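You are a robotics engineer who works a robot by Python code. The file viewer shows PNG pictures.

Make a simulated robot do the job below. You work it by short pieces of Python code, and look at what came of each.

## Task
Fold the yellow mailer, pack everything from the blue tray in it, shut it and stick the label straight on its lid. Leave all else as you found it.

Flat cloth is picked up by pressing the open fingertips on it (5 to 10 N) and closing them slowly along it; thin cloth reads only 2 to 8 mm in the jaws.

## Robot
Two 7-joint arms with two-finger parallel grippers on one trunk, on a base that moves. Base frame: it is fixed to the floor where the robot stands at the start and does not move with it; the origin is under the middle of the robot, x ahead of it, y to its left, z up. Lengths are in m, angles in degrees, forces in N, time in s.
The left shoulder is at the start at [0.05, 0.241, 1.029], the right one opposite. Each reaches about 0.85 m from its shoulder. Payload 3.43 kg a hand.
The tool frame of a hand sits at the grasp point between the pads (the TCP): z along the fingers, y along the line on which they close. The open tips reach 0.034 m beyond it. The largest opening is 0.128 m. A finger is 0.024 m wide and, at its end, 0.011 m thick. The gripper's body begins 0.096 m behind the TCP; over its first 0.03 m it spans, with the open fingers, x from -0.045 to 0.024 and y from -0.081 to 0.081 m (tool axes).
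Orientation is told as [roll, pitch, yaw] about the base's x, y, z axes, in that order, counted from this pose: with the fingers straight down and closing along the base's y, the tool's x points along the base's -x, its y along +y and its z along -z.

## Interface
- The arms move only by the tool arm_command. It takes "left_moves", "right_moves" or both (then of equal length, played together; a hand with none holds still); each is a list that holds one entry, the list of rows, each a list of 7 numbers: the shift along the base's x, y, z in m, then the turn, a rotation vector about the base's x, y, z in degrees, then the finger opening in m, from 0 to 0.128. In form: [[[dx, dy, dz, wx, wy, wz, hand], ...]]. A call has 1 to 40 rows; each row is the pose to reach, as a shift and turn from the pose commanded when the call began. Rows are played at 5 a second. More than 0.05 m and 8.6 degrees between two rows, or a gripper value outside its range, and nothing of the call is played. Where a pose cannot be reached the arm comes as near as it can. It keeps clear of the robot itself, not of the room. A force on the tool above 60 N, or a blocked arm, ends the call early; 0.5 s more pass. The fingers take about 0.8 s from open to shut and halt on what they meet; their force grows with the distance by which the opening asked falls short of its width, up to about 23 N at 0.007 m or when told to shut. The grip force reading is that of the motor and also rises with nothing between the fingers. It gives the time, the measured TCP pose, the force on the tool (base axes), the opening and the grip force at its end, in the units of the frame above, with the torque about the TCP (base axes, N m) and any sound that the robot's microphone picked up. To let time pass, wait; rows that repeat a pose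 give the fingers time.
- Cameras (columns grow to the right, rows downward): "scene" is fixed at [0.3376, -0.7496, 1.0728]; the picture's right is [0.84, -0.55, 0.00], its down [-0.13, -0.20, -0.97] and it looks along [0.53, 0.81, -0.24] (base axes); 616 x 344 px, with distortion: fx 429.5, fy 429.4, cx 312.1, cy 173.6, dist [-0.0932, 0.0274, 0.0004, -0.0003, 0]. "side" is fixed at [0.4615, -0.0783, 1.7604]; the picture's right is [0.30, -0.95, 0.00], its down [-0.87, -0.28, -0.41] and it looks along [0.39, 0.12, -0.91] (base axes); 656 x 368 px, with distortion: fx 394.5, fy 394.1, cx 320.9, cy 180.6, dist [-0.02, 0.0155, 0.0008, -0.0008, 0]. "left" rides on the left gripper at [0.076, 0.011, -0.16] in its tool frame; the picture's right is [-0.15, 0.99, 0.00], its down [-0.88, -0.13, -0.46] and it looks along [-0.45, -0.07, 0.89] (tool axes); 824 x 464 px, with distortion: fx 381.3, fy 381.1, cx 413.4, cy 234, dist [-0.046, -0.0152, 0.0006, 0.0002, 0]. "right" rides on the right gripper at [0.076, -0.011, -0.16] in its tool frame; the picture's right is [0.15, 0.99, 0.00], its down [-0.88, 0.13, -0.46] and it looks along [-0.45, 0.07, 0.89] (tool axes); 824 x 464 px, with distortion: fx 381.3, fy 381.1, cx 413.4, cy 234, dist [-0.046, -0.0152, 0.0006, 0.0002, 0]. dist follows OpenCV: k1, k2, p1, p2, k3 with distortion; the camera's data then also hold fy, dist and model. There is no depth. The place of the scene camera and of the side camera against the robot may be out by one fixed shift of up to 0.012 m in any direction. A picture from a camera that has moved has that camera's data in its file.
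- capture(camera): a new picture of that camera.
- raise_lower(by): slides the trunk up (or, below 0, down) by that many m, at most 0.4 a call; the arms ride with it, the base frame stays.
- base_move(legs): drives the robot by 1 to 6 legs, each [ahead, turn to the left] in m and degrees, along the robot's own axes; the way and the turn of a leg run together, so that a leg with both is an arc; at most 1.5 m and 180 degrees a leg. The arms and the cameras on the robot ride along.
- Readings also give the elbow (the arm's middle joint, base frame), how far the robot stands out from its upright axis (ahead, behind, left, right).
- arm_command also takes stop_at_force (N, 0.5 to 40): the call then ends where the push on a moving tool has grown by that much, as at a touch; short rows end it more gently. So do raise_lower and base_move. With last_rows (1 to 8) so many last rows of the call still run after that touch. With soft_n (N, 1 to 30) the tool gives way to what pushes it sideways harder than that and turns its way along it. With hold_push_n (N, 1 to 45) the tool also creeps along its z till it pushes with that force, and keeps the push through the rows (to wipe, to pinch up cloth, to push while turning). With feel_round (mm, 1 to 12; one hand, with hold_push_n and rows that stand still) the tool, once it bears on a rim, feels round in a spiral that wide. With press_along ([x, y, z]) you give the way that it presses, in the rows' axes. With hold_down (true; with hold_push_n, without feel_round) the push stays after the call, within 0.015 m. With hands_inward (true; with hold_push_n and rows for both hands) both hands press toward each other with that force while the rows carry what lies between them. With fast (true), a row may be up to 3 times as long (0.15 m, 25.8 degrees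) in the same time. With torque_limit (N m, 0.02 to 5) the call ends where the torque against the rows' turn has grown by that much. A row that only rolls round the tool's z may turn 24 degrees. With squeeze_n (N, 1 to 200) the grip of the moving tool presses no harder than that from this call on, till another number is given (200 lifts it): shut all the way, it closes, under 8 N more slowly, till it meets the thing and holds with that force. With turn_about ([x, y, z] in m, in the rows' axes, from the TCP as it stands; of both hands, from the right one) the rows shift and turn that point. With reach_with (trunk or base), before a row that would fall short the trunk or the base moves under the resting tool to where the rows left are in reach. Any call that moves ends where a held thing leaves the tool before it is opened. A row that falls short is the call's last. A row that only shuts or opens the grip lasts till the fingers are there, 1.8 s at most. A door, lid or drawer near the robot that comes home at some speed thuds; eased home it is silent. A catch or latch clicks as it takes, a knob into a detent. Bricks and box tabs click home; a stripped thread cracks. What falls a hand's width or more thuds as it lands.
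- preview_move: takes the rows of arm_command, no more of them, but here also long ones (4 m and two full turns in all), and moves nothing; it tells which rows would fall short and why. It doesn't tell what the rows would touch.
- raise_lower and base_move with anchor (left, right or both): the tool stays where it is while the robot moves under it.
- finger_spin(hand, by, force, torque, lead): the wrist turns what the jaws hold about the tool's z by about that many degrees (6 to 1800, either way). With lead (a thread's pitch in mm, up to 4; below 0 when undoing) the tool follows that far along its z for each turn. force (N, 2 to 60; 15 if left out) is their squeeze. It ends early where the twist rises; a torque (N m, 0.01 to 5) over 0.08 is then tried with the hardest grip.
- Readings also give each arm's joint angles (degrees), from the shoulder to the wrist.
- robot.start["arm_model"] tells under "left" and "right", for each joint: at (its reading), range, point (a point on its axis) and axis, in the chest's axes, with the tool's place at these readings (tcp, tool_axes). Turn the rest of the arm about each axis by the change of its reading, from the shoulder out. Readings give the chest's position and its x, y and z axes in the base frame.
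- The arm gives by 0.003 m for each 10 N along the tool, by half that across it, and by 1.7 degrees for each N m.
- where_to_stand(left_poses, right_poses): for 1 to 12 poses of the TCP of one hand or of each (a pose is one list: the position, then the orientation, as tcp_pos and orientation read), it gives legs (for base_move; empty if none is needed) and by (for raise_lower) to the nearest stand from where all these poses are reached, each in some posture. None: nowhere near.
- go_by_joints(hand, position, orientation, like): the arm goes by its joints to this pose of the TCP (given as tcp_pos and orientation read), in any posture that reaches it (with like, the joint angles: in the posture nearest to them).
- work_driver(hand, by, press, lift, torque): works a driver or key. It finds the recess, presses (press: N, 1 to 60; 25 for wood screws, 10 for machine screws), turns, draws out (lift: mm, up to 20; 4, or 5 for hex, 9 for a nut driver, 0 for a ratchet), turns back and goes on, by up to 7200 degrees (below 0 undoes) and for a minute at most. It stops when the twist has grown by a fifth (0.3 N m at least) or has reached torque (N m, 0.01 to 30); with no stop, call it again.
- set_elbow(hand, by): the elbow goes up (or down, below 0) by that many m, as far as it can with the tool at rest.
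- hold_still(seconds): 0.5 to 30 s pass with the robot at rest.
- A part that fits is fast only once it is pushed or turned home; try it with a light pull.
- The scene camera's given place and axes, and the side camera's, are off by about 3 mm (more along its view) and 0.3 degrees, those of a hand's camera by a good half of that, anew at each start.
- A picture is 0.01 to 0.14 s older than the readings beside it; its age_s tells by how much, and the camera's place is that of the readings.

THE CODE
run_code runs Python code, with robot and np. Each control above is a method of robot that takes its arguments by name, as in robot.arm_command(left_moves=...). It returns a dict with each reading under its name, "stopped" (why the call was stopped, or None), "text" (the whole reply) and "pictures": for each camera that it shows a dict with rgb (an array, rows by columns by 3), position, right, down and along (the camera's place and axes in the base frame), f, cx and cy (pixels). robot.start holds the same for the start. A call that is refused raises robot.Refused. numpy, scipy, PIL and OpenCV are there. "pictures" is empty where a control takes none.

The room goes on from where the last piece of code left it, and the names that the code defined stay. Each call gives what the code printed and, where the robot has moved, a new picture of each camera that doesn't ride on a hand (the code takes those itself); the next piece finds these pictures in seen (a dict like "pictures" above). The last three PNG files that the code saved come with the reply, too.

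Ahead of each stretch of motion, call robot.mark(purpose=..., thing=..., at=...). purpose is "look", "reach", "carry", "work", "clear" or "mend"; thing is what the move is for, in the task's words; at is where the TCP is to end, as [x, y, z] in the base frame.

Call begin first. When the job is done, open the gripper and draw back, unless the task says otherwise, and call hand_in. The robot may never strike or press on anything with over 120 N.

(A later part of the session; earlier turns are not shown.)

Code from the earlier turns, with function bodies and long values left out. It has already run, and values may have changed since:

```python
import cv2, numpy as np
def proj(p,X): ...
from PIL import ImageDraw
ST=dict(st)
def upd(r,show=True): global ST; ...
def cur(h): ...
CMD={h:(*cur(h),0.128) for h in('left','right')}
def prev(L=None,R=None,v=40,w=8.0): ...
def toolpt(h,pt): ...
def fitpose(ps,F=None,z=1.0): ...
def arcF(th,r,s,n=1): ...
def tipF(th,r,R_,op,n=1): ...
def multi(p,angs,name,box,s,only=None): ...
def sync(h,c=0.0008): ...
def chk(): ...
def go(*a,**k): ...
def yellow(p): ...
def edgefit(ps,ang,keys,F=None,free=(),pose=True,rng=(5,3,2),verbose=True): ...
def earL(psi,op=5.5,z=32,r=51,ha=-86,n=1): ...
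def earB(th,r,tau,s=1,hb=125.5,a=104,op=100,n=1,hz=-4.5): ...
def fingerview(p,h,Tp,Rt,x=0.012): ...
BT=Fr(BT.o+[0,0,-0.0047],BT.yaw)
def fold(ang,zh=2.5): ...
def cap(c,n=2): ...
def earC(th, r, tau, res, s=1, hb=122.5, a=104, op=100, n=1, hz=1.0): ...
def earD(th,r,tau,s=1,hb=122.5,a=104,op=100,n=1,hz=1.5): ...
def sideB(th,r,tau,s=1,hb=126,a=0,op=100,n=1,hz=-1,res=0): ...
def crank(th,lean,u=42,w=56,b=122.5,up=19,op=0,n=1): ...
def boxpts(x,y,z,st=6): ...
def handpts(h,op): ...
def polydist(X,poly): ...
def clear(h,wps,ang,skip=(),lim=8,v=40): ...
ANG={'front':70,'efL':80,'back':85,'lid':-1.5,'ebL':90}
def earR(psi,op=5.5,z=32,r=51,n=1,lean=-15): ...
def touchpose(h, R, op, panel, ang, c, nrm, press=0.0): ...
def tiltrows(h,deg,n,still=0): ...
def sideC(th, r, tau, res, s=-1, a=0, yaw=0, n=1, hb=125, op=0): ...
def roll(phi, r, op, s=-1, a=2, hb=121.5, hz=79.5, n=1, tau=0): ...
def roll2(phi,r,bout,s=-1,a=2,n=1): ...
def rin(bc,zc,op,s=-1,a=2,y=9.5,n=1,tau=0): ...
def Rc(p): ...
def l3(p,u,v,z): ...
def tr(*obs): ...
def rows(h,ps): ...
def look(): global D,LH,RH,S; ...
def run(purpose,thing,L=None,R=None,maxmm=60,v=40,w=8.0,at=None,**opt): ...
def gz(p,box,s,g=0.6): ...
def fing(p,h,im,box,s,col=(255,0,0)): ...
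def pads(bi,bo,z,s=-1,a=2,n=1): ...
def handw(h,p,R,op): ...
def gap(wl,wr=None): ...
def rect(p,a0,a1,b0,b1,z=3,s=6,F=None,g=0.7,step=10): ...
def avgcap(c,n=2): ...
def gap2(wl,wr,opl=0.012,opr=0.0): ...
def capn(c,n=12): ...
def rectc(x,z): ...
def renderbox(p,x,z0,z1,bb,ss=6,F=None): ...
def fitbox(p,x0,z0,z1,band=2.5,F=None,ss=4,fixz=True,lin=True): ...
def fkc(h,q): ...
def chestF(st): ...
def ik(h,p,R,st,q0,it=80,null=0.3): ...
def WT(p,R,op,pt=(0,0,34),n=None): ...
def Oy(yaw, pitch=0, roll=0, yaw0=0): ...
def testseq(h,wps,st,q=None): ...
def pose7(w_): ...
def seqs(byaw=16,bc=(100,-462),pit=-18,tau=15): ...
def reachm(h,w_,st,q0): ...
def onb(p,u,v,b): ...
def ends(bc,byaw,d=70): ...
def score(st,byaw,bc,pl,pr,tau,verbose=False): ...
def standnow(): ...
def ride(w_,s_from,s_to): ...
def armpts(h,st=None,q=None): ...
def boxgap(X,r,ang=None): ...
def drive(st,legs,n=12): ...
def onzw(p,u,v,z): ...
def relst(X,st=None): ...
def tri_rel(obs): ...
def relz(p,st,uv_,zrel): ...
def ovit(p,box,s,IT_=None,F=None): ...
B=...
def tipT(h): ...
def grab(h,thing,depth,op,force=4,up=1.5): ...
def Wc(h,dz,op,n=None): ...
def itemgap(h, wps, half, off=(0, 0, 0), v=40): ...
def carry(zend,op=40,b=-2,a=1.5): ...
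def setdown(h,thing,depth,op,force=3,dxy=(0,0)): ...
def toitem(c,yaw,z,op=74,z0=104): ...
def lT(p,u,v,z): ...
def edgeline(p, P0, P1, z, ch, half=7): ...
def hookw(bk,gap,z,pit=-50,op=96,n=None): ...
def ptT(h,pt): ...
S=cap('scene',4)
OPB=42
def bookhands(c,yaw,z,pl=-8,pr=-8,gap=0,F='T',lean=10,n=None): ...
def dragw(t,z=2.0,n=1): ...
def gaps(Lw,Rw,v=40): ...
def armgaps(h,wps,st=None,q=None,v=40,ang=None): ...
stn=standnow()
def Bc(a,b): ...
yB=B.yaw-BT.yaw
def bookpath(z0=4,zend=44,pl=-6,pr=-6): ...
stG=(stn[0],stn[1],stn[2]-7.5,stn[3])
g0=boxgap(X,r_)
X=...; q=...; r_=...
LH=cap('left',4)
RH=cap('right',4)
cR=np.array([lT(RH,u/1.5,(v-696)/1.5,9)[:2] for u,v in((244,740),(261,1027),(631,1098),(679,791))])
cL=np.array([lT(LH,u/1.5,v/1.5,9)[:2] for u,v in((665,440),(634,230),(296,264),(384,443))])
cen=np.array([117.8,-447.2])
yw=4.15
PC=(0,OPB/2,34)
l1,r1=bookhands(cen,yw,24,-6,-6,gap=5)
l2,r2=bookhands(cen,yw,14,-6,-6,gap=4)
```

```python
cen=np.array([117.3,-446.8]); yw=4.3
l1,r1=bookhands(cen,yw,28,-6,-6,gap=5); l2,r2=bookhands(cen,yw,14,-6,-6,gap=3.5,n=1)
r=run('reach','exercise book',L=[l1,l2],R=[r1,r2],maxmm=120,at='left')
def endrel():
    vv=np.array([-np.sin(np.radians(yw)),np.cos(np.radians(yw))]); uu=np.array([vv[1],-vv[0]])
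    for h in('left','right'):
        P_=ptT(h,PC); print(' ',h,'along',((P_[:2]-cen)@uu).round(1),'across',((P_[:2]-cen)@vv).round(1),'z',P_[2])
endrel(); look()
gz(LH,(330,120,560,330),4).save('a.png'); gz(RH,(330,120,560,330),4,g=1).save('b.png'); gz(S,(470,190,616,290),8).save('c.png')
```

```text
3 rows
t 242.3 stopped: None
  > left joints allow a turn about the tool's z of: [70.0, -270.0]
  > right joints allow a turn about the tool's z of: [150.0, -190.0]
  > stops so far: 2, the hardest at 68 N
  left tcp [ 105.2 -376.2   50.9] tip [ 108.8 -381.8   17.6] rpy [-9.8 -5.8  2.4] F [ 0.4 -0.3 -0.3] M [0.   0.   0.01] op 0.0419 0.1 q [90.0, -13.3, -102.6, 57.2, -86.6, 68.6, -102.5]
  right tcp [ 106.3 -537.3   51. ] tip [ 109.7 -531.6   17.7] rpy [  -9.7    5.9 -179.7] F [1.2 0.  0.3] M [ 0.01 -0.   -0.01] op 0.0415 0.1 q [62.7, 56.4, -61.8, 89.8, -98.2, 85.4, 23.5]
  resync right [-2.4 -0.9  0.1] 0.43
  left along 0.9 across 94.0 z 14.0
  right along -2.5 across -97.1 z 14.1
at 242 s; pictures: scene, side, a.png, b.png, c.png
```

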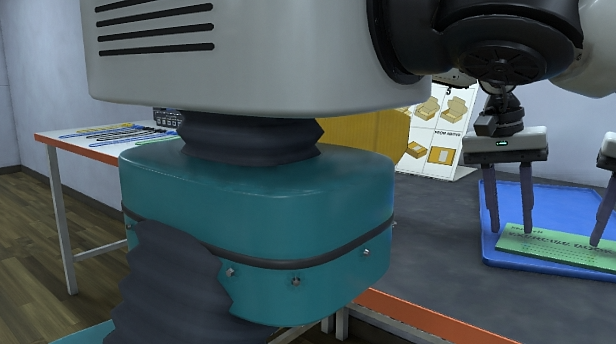

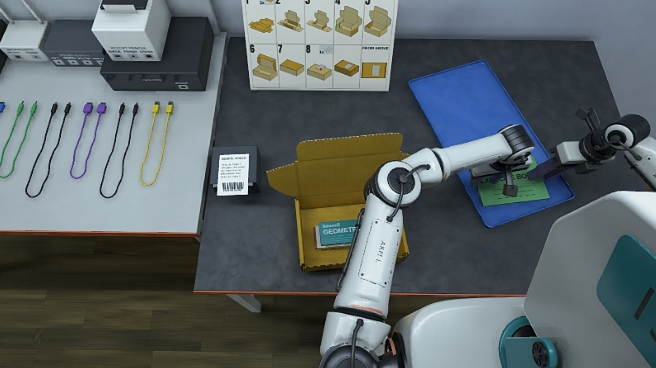

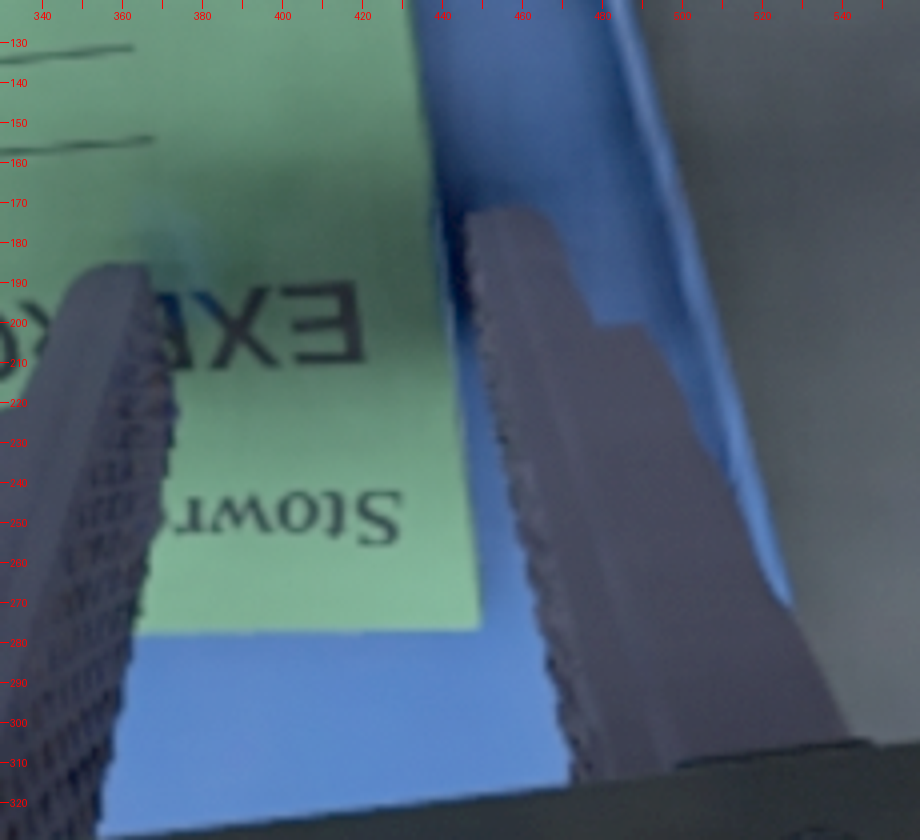

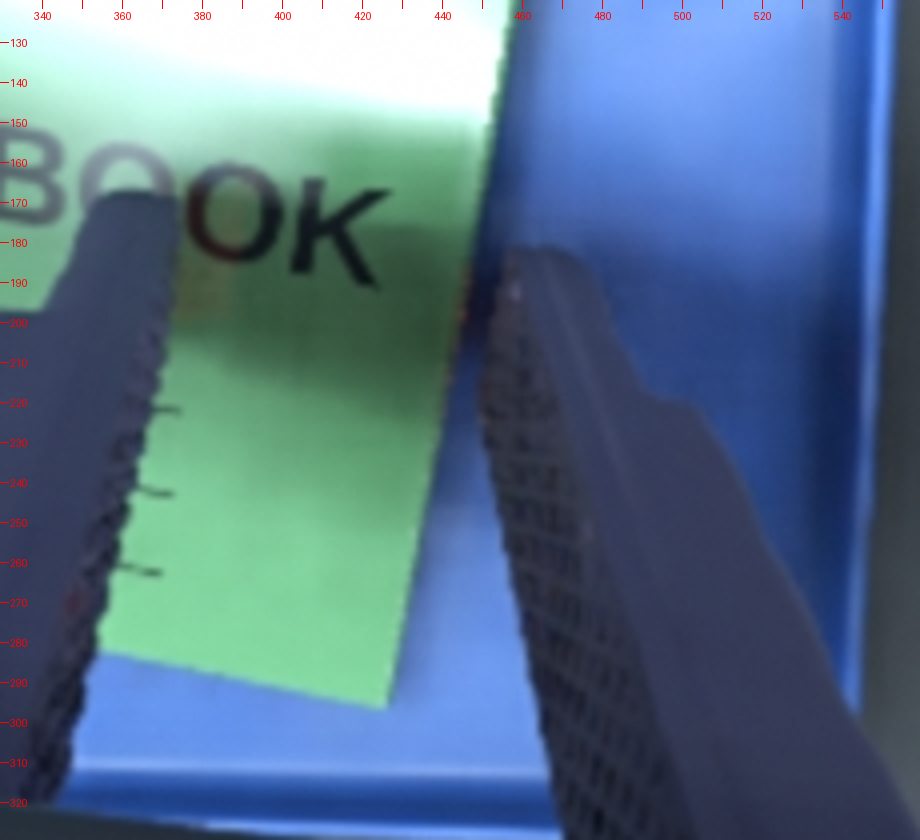

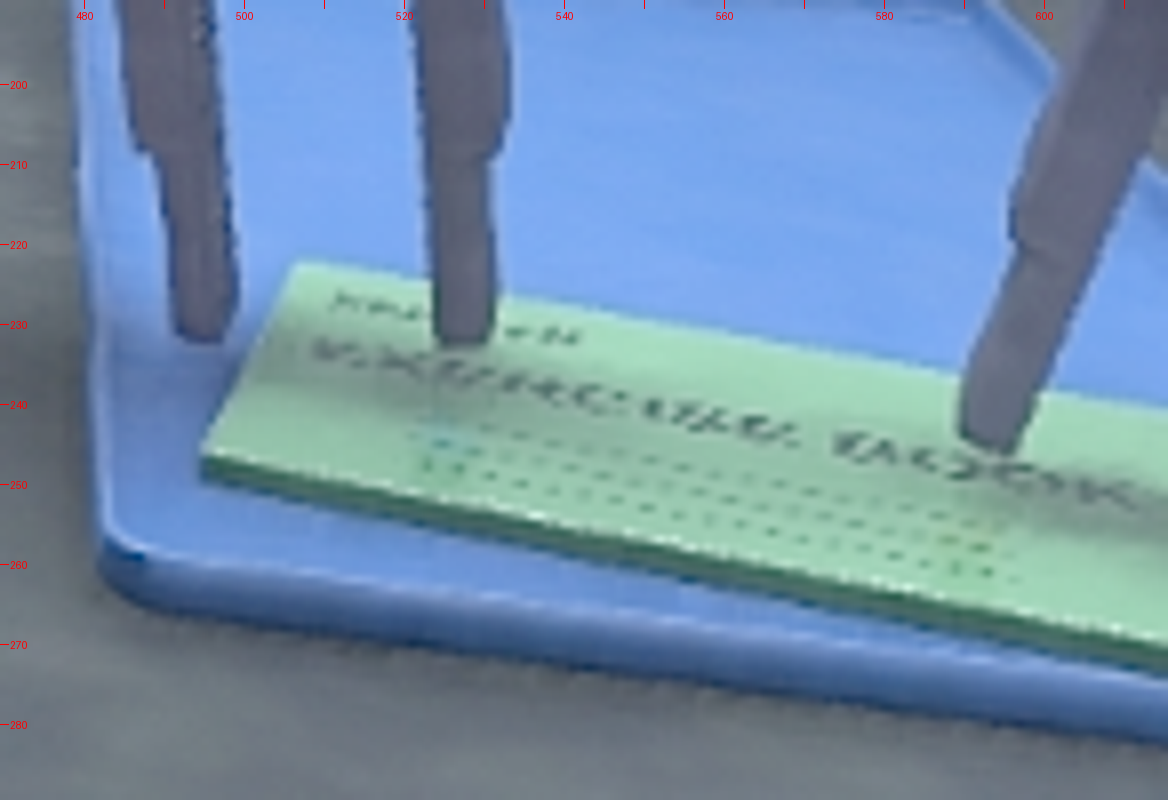

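```python
uu=np.array([np.cos(np.radians(yw)),np.sin(np.radians(yw)),0]); vv=np.array([-uu[1],uu[0],0])
def nudge(h,d,n=1,F=None,op=None):
    F=F or BT; return dict(p=CMD[h][0]+F.R@np.array(d,float)/1000,R=CMD[h][1],op=CMD[h][2] if op is None else op/1000,n=n)
r=run('reach','exercise book',L=[nudge('left',-0.7*uu-1.0*vv+[0,0,-10.3],2)],R=[nudge('right',2.3*uu+1.0*vv+[0,0,-10.3],2)],at='left',stop_at_force=4)
endrel(); look()
gz(LH,(330,120,560,330),4).save('a.png'); gz(RH,(330,120,560,330),4,g=1).save('b.png'); gz(S,(470,190,616,290),8).save('c.png')
```

```text
2 rows
t 243.1 stopped: None
  > left joints allow a turn about the tool's z of: [70.0, -270.0]
  > right joints allow a turn about the tool's z of: [150.0, -190.0]
  > stops so far: 2, the hardest at 68 N
  left tcp [ 104.5 -375.4   42. ] tip [ 108.2 -381.     8.7] rpy [-9.8 -5.9  2.5] F [-1.  -0.1  1.8] M [0.03 0.05 0.03] op 0.0421 0.1 q [89.1, -13.5, -103.3, 56.9, -87.2, 67.8, -102.3]
  right tcp [ 109.7 -537.4   42.1] tip [ 113.2 -531.7    8.8] rpy [  -9.7    6.  -179.6] F [ 0.7 -0.9  1.1] M [-0.    0.02  0.  ] op 0.0415 0.1 q [62.1, 55.6, -62.3, 88.9, -98.9, 84.4, 23.2]
  left along 0.3 across 94.8 z 5.1
  right along 1.1 across -97.3 z 5.3
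at 243 s; pictures: scene, side, a.png, b.png, c.png
```

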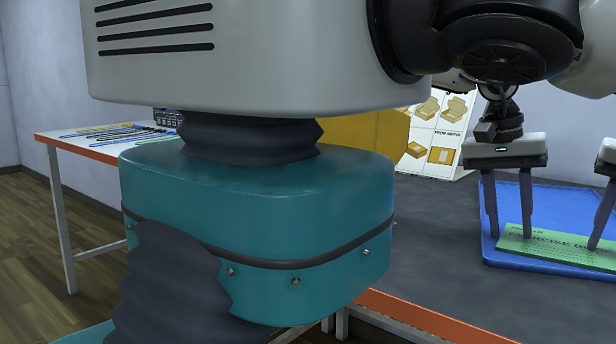

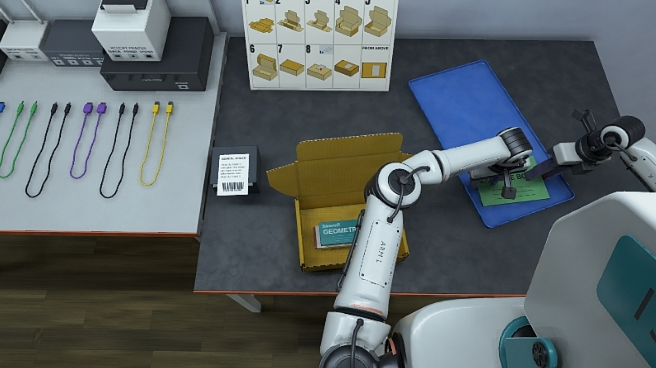

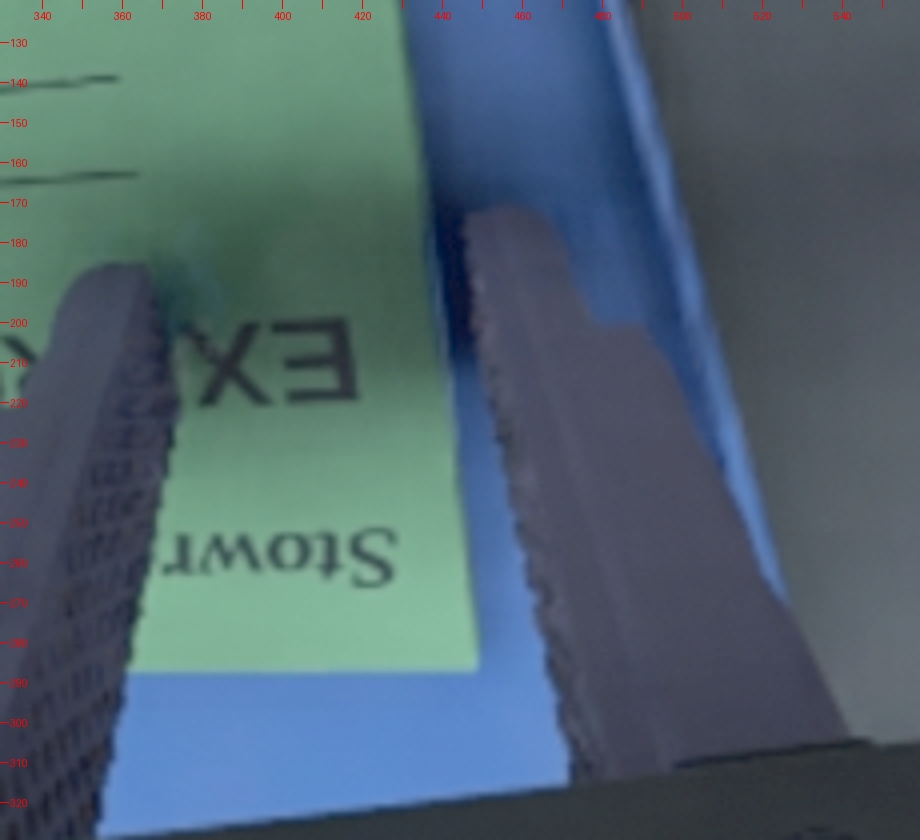

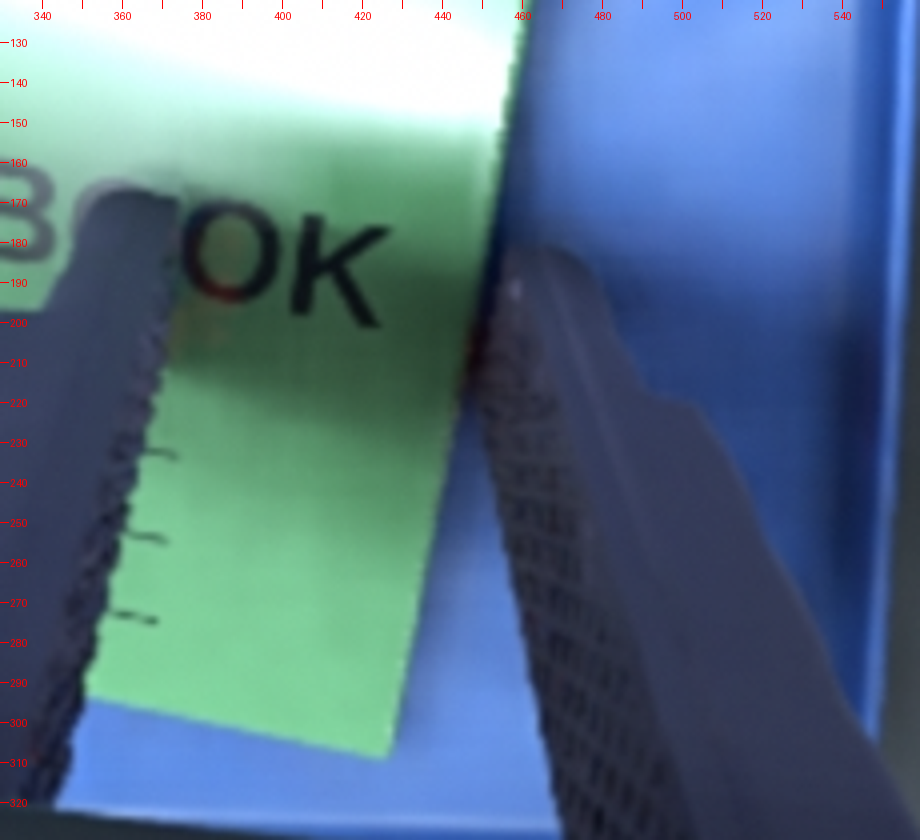

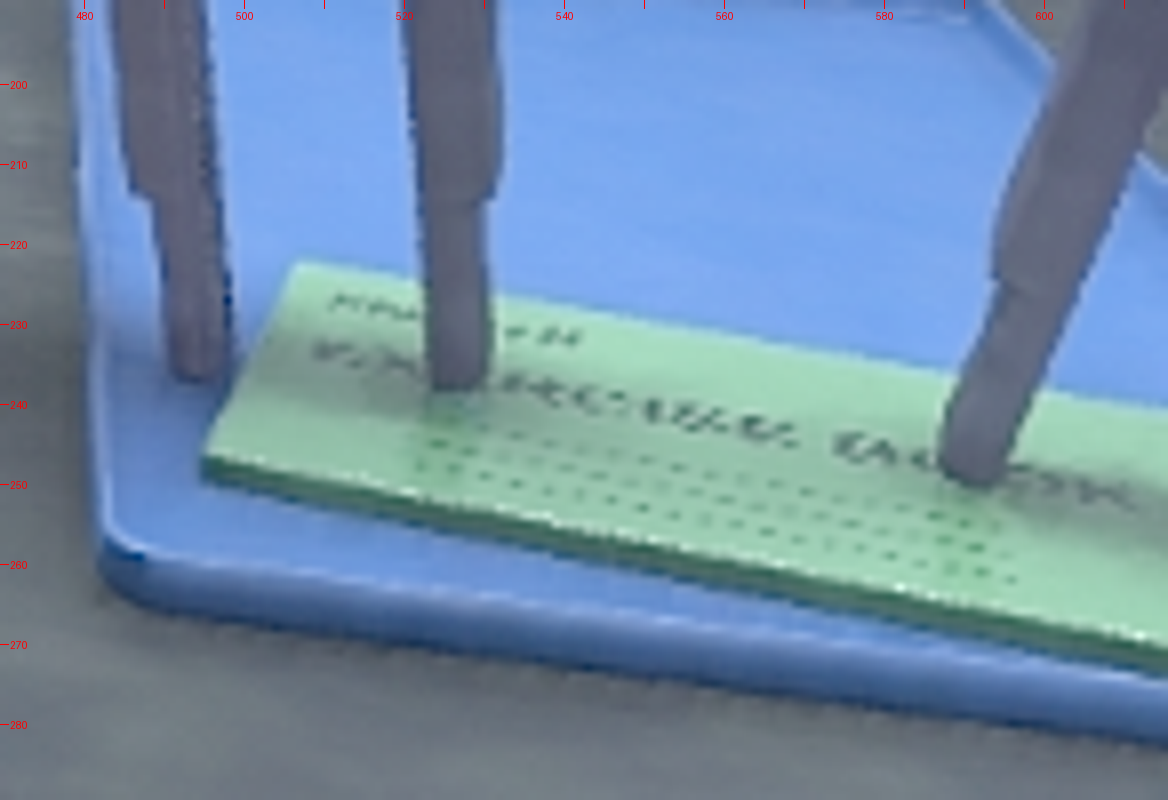

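```python
S=cap('scene',10)
im=gz(S,(482,215,542,255),22,g=1); d=ImageDraw.Draw(im); bx_=(482,215)
def dot(P,col,r=4):
    u,v=proj(S,P)[0]; x,y=(u-bx_[0]+.5)*22,(v-bx_[1]+.5)*22; d.ellipse([x-r,y-r,x+r,y+r],fill=col); return np.array([u,v]).round(1)
C9=rectc([*cen,yw,185,130],9); C3=rectc([*cen,yw,185,130],3)
for i in(0,1): print(dot(BT.w(C9[i]/1000),(255,0,0)),dot(BT.w(C3[i]/1000),(0,0,0)))
p,R=cur('left')
for sx in(-11,11):
    for y_ in(21,32,-21,-32): print((sx,y_),dot(p+R@np.array([sx,y_,34])/1000,(255,255,0)),ptT('left',(sx,y_,34)))
im.save('a.png')
```

```text
[506. 223.] [505.7 226. ]
[494.1 246.9] [493.7 250.2]
(-11, 21) [499.9 233.2] [ 121.3 -351.2    6.2]
(-11, 32) [493.6 233. ] [ 120.5 -340.3    4.4]
(-11, -21) [524.7 233.9] [ 124.4 -392.4   13.4]
(-11, -32) [531.5 234.1] [ 125.2 -403.3   15.2]
(11, 21) [497.9 238.5] [  99.6 -353.2    4. ]
(11, 32) [491.5 238.2] [  98.8 -342.4    2.1]
(11, -21) [523.3 239.3] [ 102.6 -394.4   11.1]
(11, -32) [530.2 239.6] [ 103.4 -405.3   13. ]
at 243 s; pictures: a.png
```

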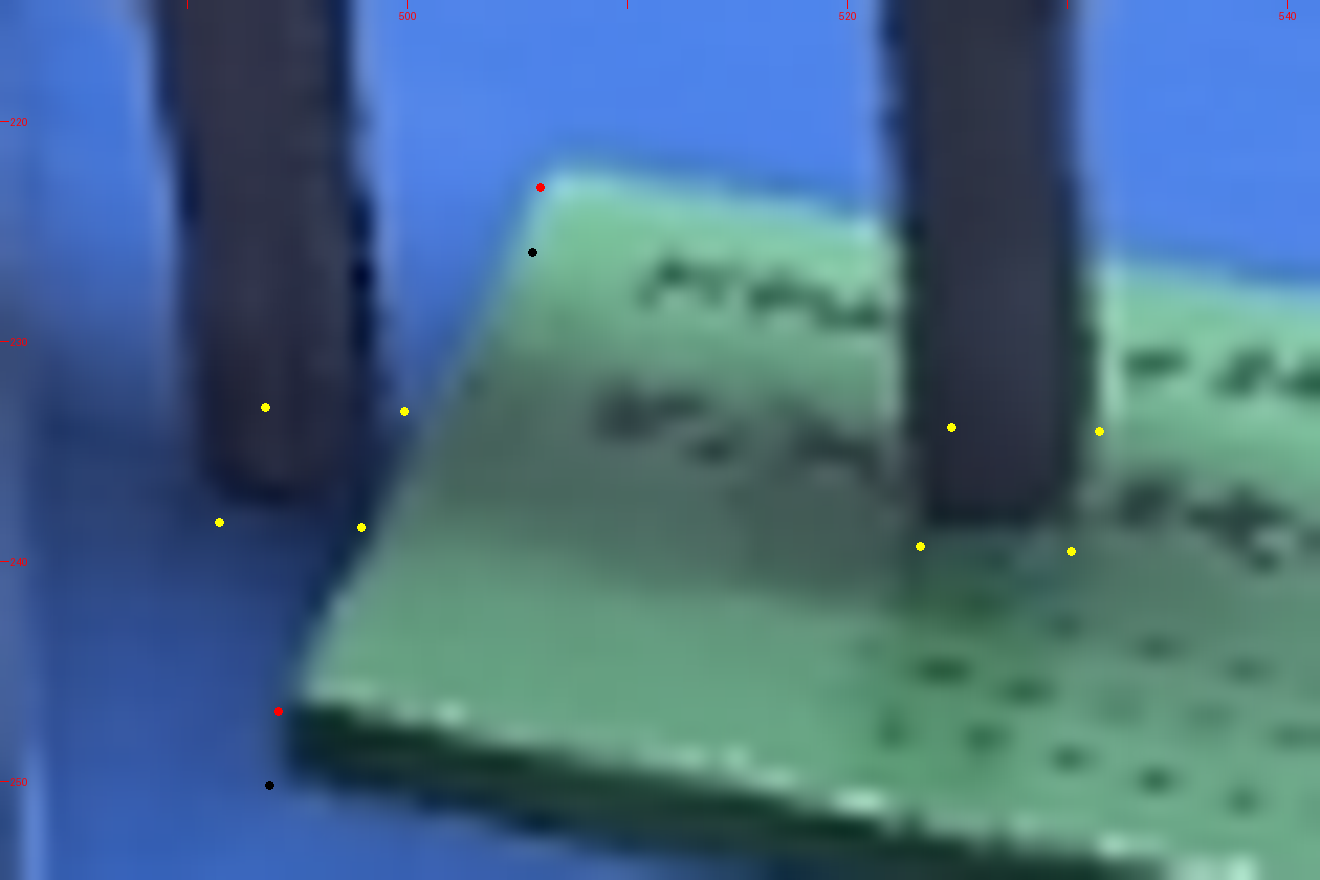

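```python
oL,oR=float(CMD['left'][2]),float(CMD['right'][2])
robot.mark(purpose='reach',thing='exercise book',at=[float(x) for x in CMD['left'][0]])
r=upd(robot.arm_command(left_moves=[[[0,0,0.0004,0,0,0,oL]]*4],right_moves=[[[0,0,0.0004,0,0,0,oR]]*4],hold_push_n=11,hands_inward=True))
print(r['text']); endrel(); look()
gz(LH,(330,120,560,330),4).save('a.png'); gz(RH,(330,120,560,330),4,g=1).save('b.png'); gz(S,(470,190,616,290),8).save('c.png')
```

```text
t 244.2 stopped: None
  > left joints allow a turn about the tool's z of: [60.0, -270.0]
  > right joints allow a turn about the tool's z of: [150.0, -190.0]
  > stops so far: 2, the hardest at 68 N
  left tcp [ 105.2 -380.1   41.8] tip [ 109.  -385.2    8.4] rpy [-8.8 -6.   2.5] F [-2.1 11.3  3.8] M [ 0.5   0.11 -0.03] op 0.0442 5.0 q [88.8, -15.6, -103.3, 53.7, -87.0, 69.0, -103.3]
  right tcp [ 109.6 -531.7   42.1] tip [ 113.1 -526.2    8.7] rpy [  -9.2    6.1 -179.5] F [  0.6 -10.7   0.2] M [-0.37 -0.04  0.02] op 0.0438 4.2 q [62.1, 55.3, -62.4, 89.7, -99.7, 84.6, 24.3]
time: 244.2
left_tcp_pos: [1.0034, -0.3654, 0.8236]
left_orientation: [-8.8, -6.0, 25.7]
left_contact_force: [-6.4, 9.6, 3.8]
left_mean force: [-4.92, 7.58, 3.78]
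left_moment: [0.42, 0.3, -0.03]
left_opening: 0.0442
left_finger_force: 5.0
left_joint angles: [88.8, -15.6, -103.3, 53.7, -87.0, 69.0, -103.3]
left_elbow: [0.7625, -0.129, 1.1107]
right_tcp_pos: [1.0671, -0.503, 0.8239]
right_orientation: [-9.2, 6.1, -156.3]
right_contact_force: [4.8, -9.6, 0.2]
right_mean force: [3.5, -6.68, 0.3]
right_moment: [-0.33, -0.18, 0.02]
right_opening: 0.0438
right_finger_force: 4.2
right_joint angles: [62.1, 55.3, -62.4, 89.7, -99.7, 84.6, 24.3]
right_elbow: [0.8464, -0.7619, 1.0388]
left joints allow a turn about the tool's z of: [60.0, -270.0]
right joints allow a turn about the tool's z of: [150.0, -190.0]
trunk travel left (down, up): [-0.293, 0.108]
robot x, y, heading: [0.4828, -0.3629, 18.1]
stands out: [0.596, 0.28, 0.304, 0.555]
chest position: [0.4809, -0.3698, 1.1217]
chest axes: [[0.9489, 0.3156, 0.0005], [-0.3156, 0.9489, -0.0001], [-0.0006, 0.0, 1.0]]
stops so far: 2, the hardest at 68 N
  left along 0.8 across 90.8 z 5.2
  right along 1.1 across -91.8 z 5.4
at 244 s; pictures: scene, side, a.png, b.png, c.png
```

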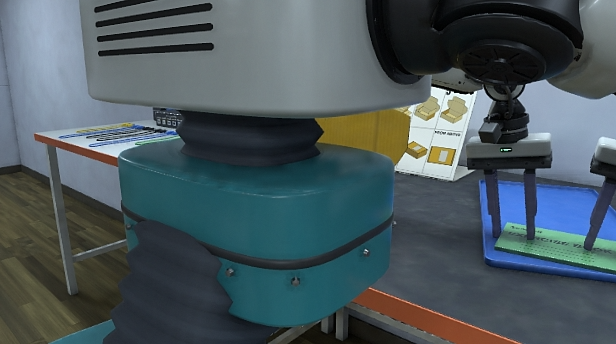

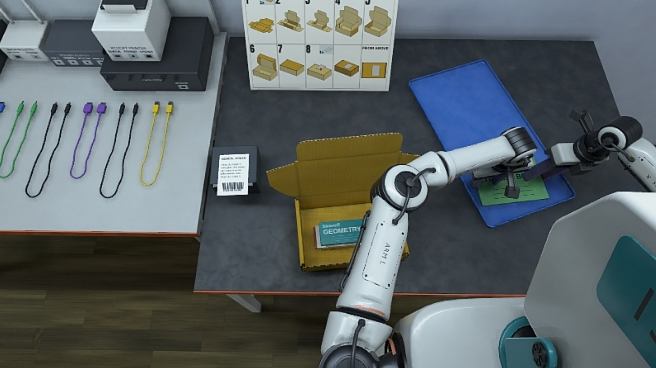

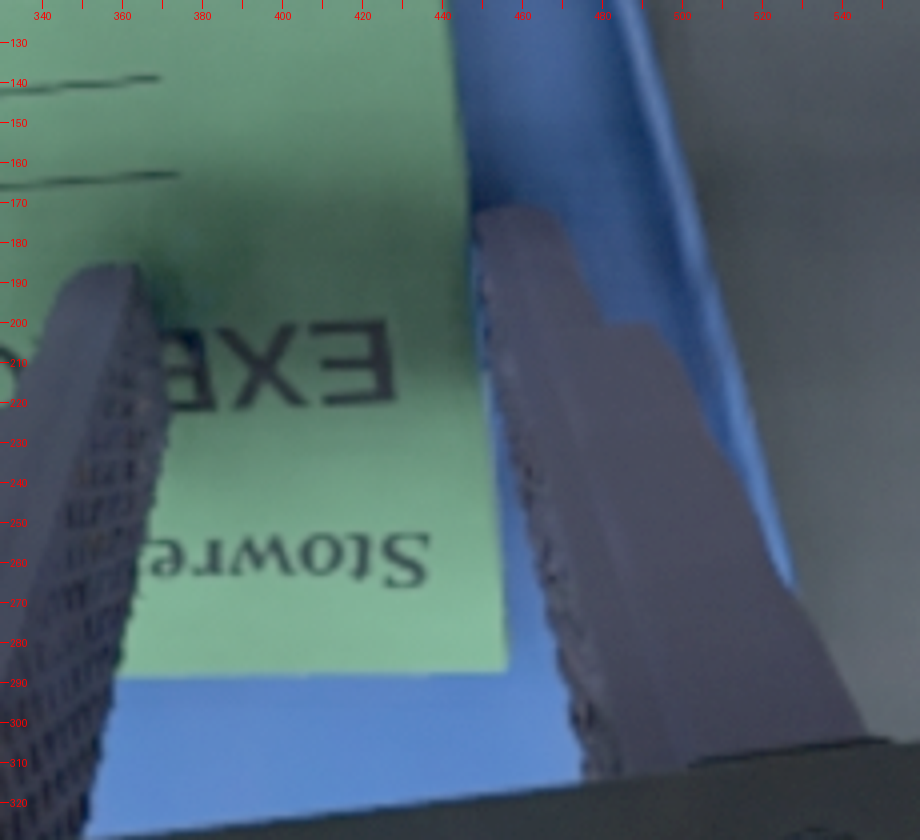

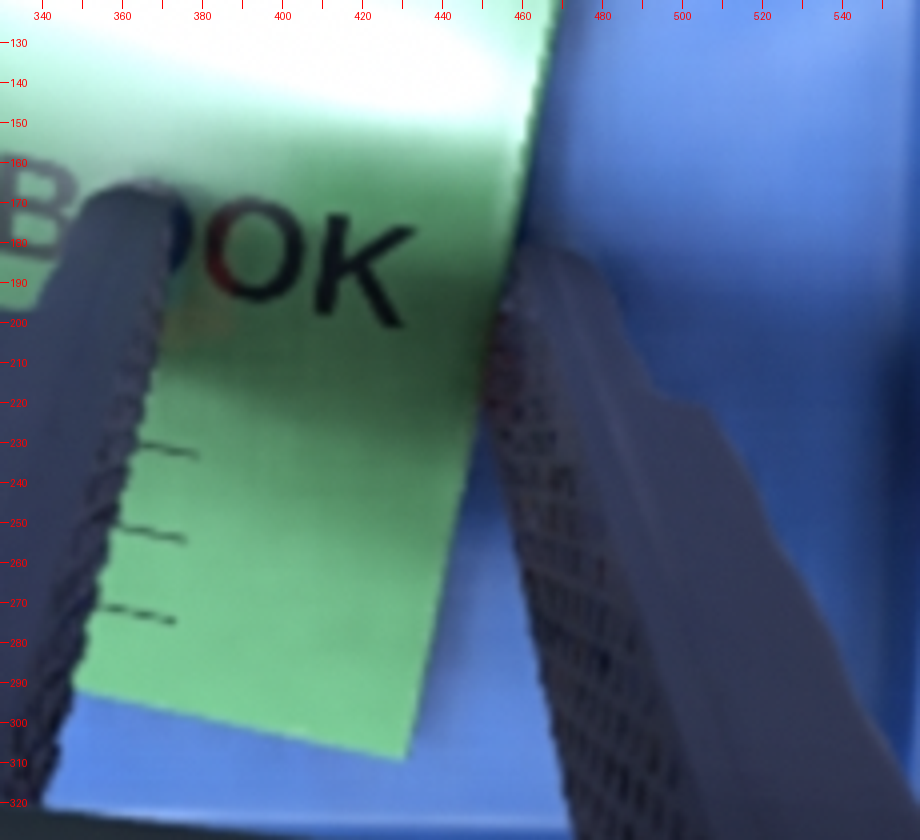

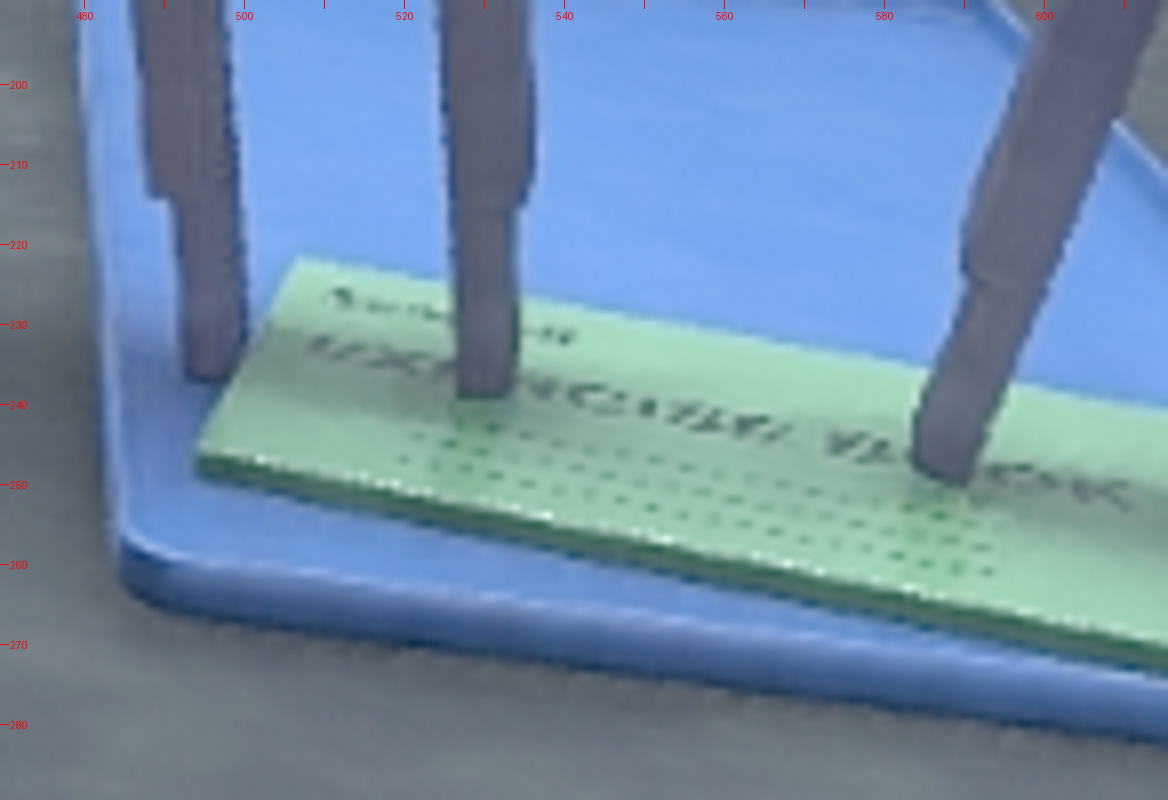

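```python
def bookc():
    return (ptT('left',(0,OPB/2+1,34))+ptT('right',(0,OPB/2+1,34)))/2
def both(shifts,turns=None,purpose='carry',force=11,dry=False,**opt):
    turns=turns or [0]*len(shifts)
    rl=[[*map(float,BT.R@np.array(s,float)/1000),0,0,float(t),oL] for s,t in zip(shifts,turns)]; rr=[x[:6]+[oR] for x in rl]
    ta=[float(x) for x in BT.w(bookc()/1000)-cur('right')[0]]
    if dry: print(robot.preview_move(left_moves=[rl],right_moves=[rr],turn_about=ta)['text']); return
    robot.mark(purpose=purpose,thing='exercise book',at=[float(x) for x in cur('right')[0]+np.array(rl[-1][:3])])
    r=upd(robot.arm_command(left_moves=[rl],right_moves=[rr],hold_push_n=force,hands_inward=True,turn_about=ta,**opt))
    for h in('left','right'): CMD[h]=(*cur(h),CMD[h][2])
    print('book centre',bookc().round(1),'in B',(B.l(BT.w(bookc()/1000))*1000).round(1)); return r
r=both([(0,0,6),(-2,0,16),(-6,2,28)])
endrel(); look(); gz(S,(470,170,616,290),8).save('c.png')
```

```text
t 245.3 stopped: None
  > left joints allow a turn about the tool's z of: [70.0, -270.0]
  > right joints allow a turn about the tool's z of: [140.0, -190.0]
  > stops so far: 2, the hardest at 68 N
  left tcp [ 101.  -377.6   66.9] tip [ 104.7 -382.7   33.5] rpy [-8.8 -6.1  2.4] F [-1.1 12.1  0. ] M [ 0.39  0.03 -0.09] op 0.0443 5.6 q [91.8, -14.1, -101.8, 57.6, -86.2, 70.8, -101.4]
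  right tcp [ 104.1 -528.7   69.4] tip [ 107.6 -523.3   36. ] rpy [  -9.1    6.1 -179.5] F [  0.4 -11.4  -1. ] M [-0.38 -0.01  0.04] op 0.0438 5.3 q [64.3, 56.3, -61.3, 92.5, -98.3, 87.9, 26.2]
book centre [ 113.4 -444.8   31.4] in B [ 106.2 -453.    31.3]
  left along -3.3 across 93.3 z 30.3
  right along -4.3 across -88.7 z 32.7
at 245 s; pictures: scene, side, h.png, c.png
```

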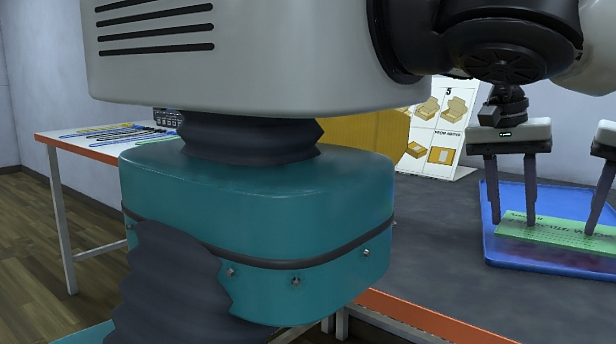

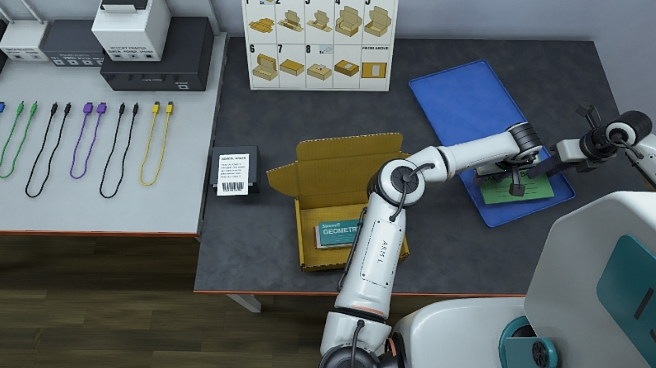

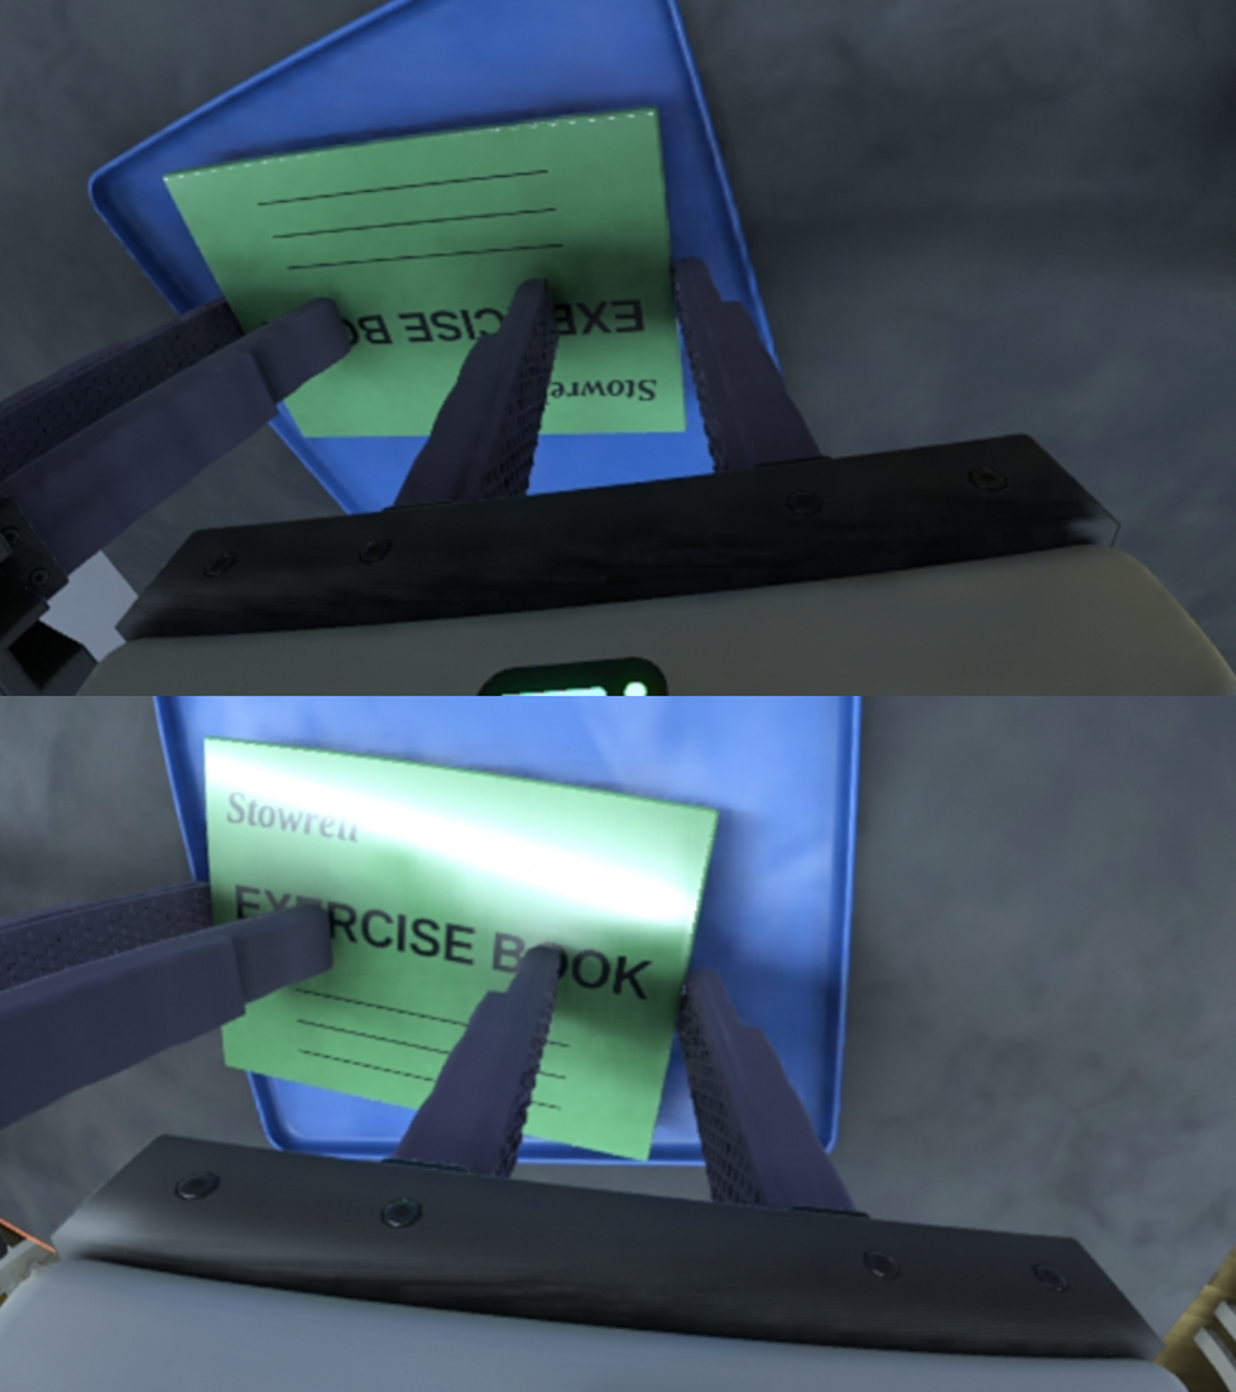

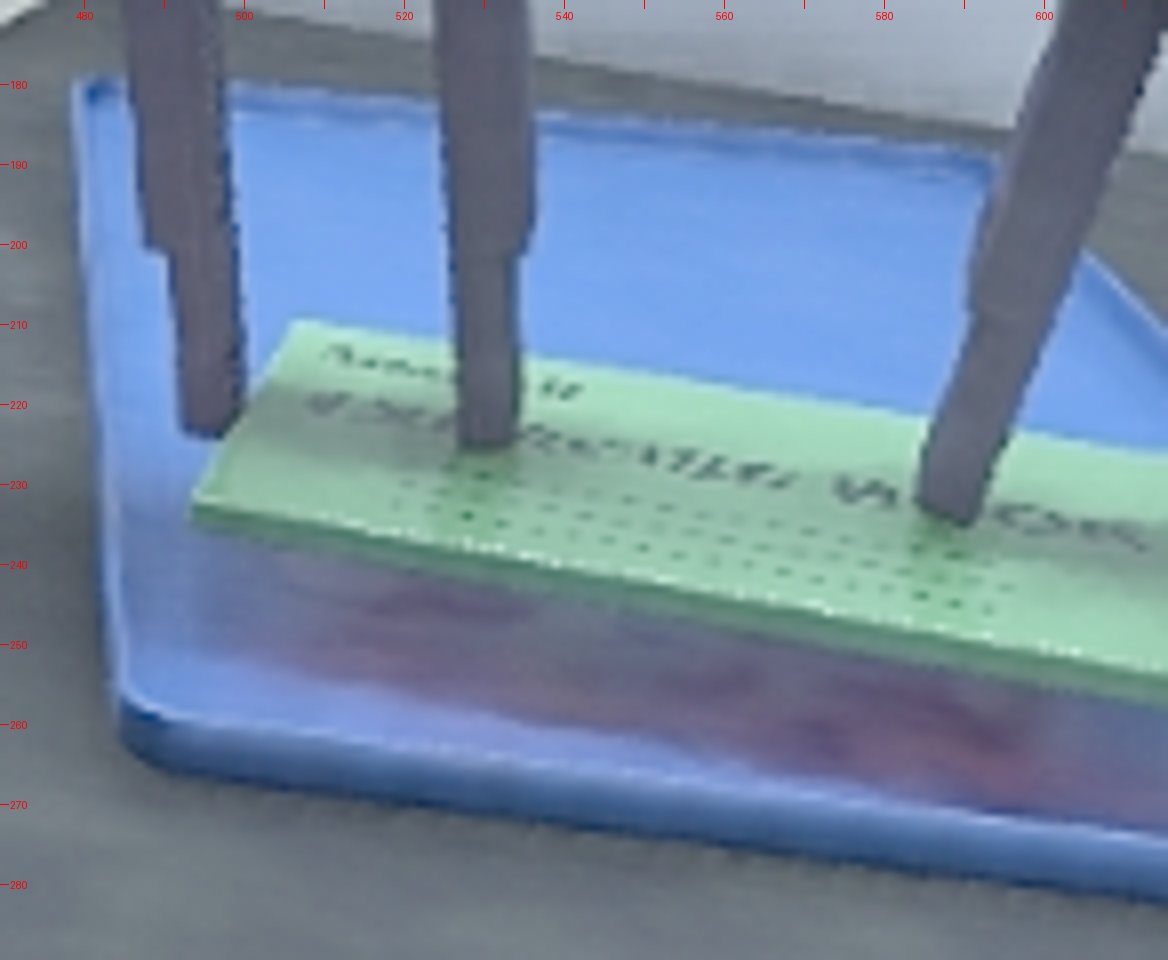

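```python
from scipy.interpolate import PchipInterpolator
def smooth(P,step,ease=True):
    P=np.array(P,float); s=np.r_[0,np.cumsum(np.linalg.norm(np.diff(P[:,:3],axis=0),axis=1))]; f=PchipInterpolator(s,P)
    n=int(np.ceil(s[-1]/step))+(2 if ease else 0); w_=np.ones(n)
    if ease: w_[0]=w_[-1]=0.35; w_[1]=w_[-2]=0.7
    return f(np.cumsum(w_)/w_.sum()*s[-1])
c0=B.l(BT.w(bookc()/1000))*1000
Pp=smooth([c0,(40,-395,72),(4,-300,100),(0,-150,102),(2,-25,100),(5,0,88)],27)
sh=[(BT.R.T@B.R@(p_-c0)) for p_ in Pp]; tn=list(np.linspace(0,-1.6,len(sh)+1)[1:]); print(len(sh))
for h in('left','right'):
    wp=[dict(p=CMD[h][0]+BT.R@s_/1000,R=CMD[h][1],op=0.044,n=1) for s_ in sh]; print(h); clear(h,wp,ANG,lim=18); print(armgaps(h,wp))
both(sh,tn,dry=True)
```

```text
21
left
 row 21 ['fing-brL 16', 'fing-inL 16']
[(59, 10), (59, 13), (62, 17), (65, 20), (68, 24), (73, 28), (79, 32), (84, 35), (89, 30), (100, 26), (103, 22), (104, 19), (104, 16), (104, 14), (104, 12), (104, 10), (103, 10), (103, 9), (102, 10), (98, 10), (95, 11)]
right
 row 20 ['fing-brR 15', 'fing-inR 15']
 row 21 ['fing-brR 17', 'fing-inR 17']
[(343, 27), (337, 26), (329, 25), (319, 25), (309, 24), (297, 22), (283, 21), (268, 21), (251, 20), (233, 20), (217, 21), (201, 22), (187, 23), (174, 23), (156, 24), (139, 25), (124, 25), (112, 26), (104, 25), (96, 22), (92, 21)]
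every row is in reach
at 245 s; pictures: scene, side
```

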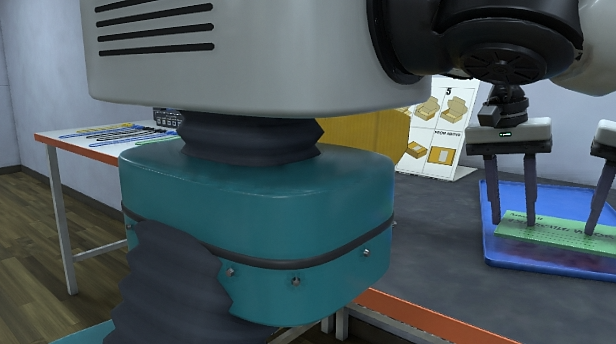

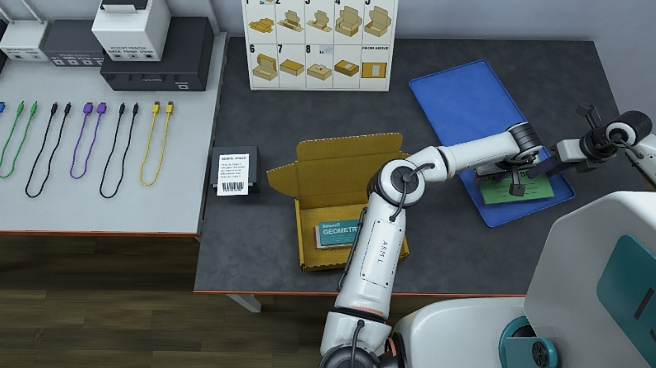

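```python
r=both(sh,tn,force=12)
look(); print(toolpt('left',(0,22,34)),toolpt('right',(0,22,34)))
```

```text
t 250.0 stopped: None
  > left joints allow a turn about the tool's z of: [50.0, -290.0]
  > right joints allow a turn about the tool's z of: [90.0, -260.0]
  > stops so far: 2, the hardest at 68 N
  left tcp [  0.6  47.6 125.7] tip [ 4.  41.6 92.4] rpy [-10.2  -5.8   0.9] F [ 0.  -0.7 -0.2] M [ 0.02 -0.03 -0.02] op 0.042 0.1 q [102.1, 75.1, -99.3, 132.2, -86.5, 78.0, -117.9]
  right tcp [  1.8 -49.2 127. ] tip [  5.4 -43.3  93.7] rpy [-10.2   5.9 179.1] F [ 0.4  0.5 -1.1] M [ 0.02 -0.02  0.  ] op 0.0415 0.1 q [77.9, -8.9, -75.8, 89.1, -108.7, 95.4, 89.3]
book centre [-9.6  2.  89.2] in B [ 4.7 -0.8 89.1]
[ 4.1 63.3 88.5] [  5.4 -64.9  89.8]
at 250 s; pictures: scene, side, h.png
```

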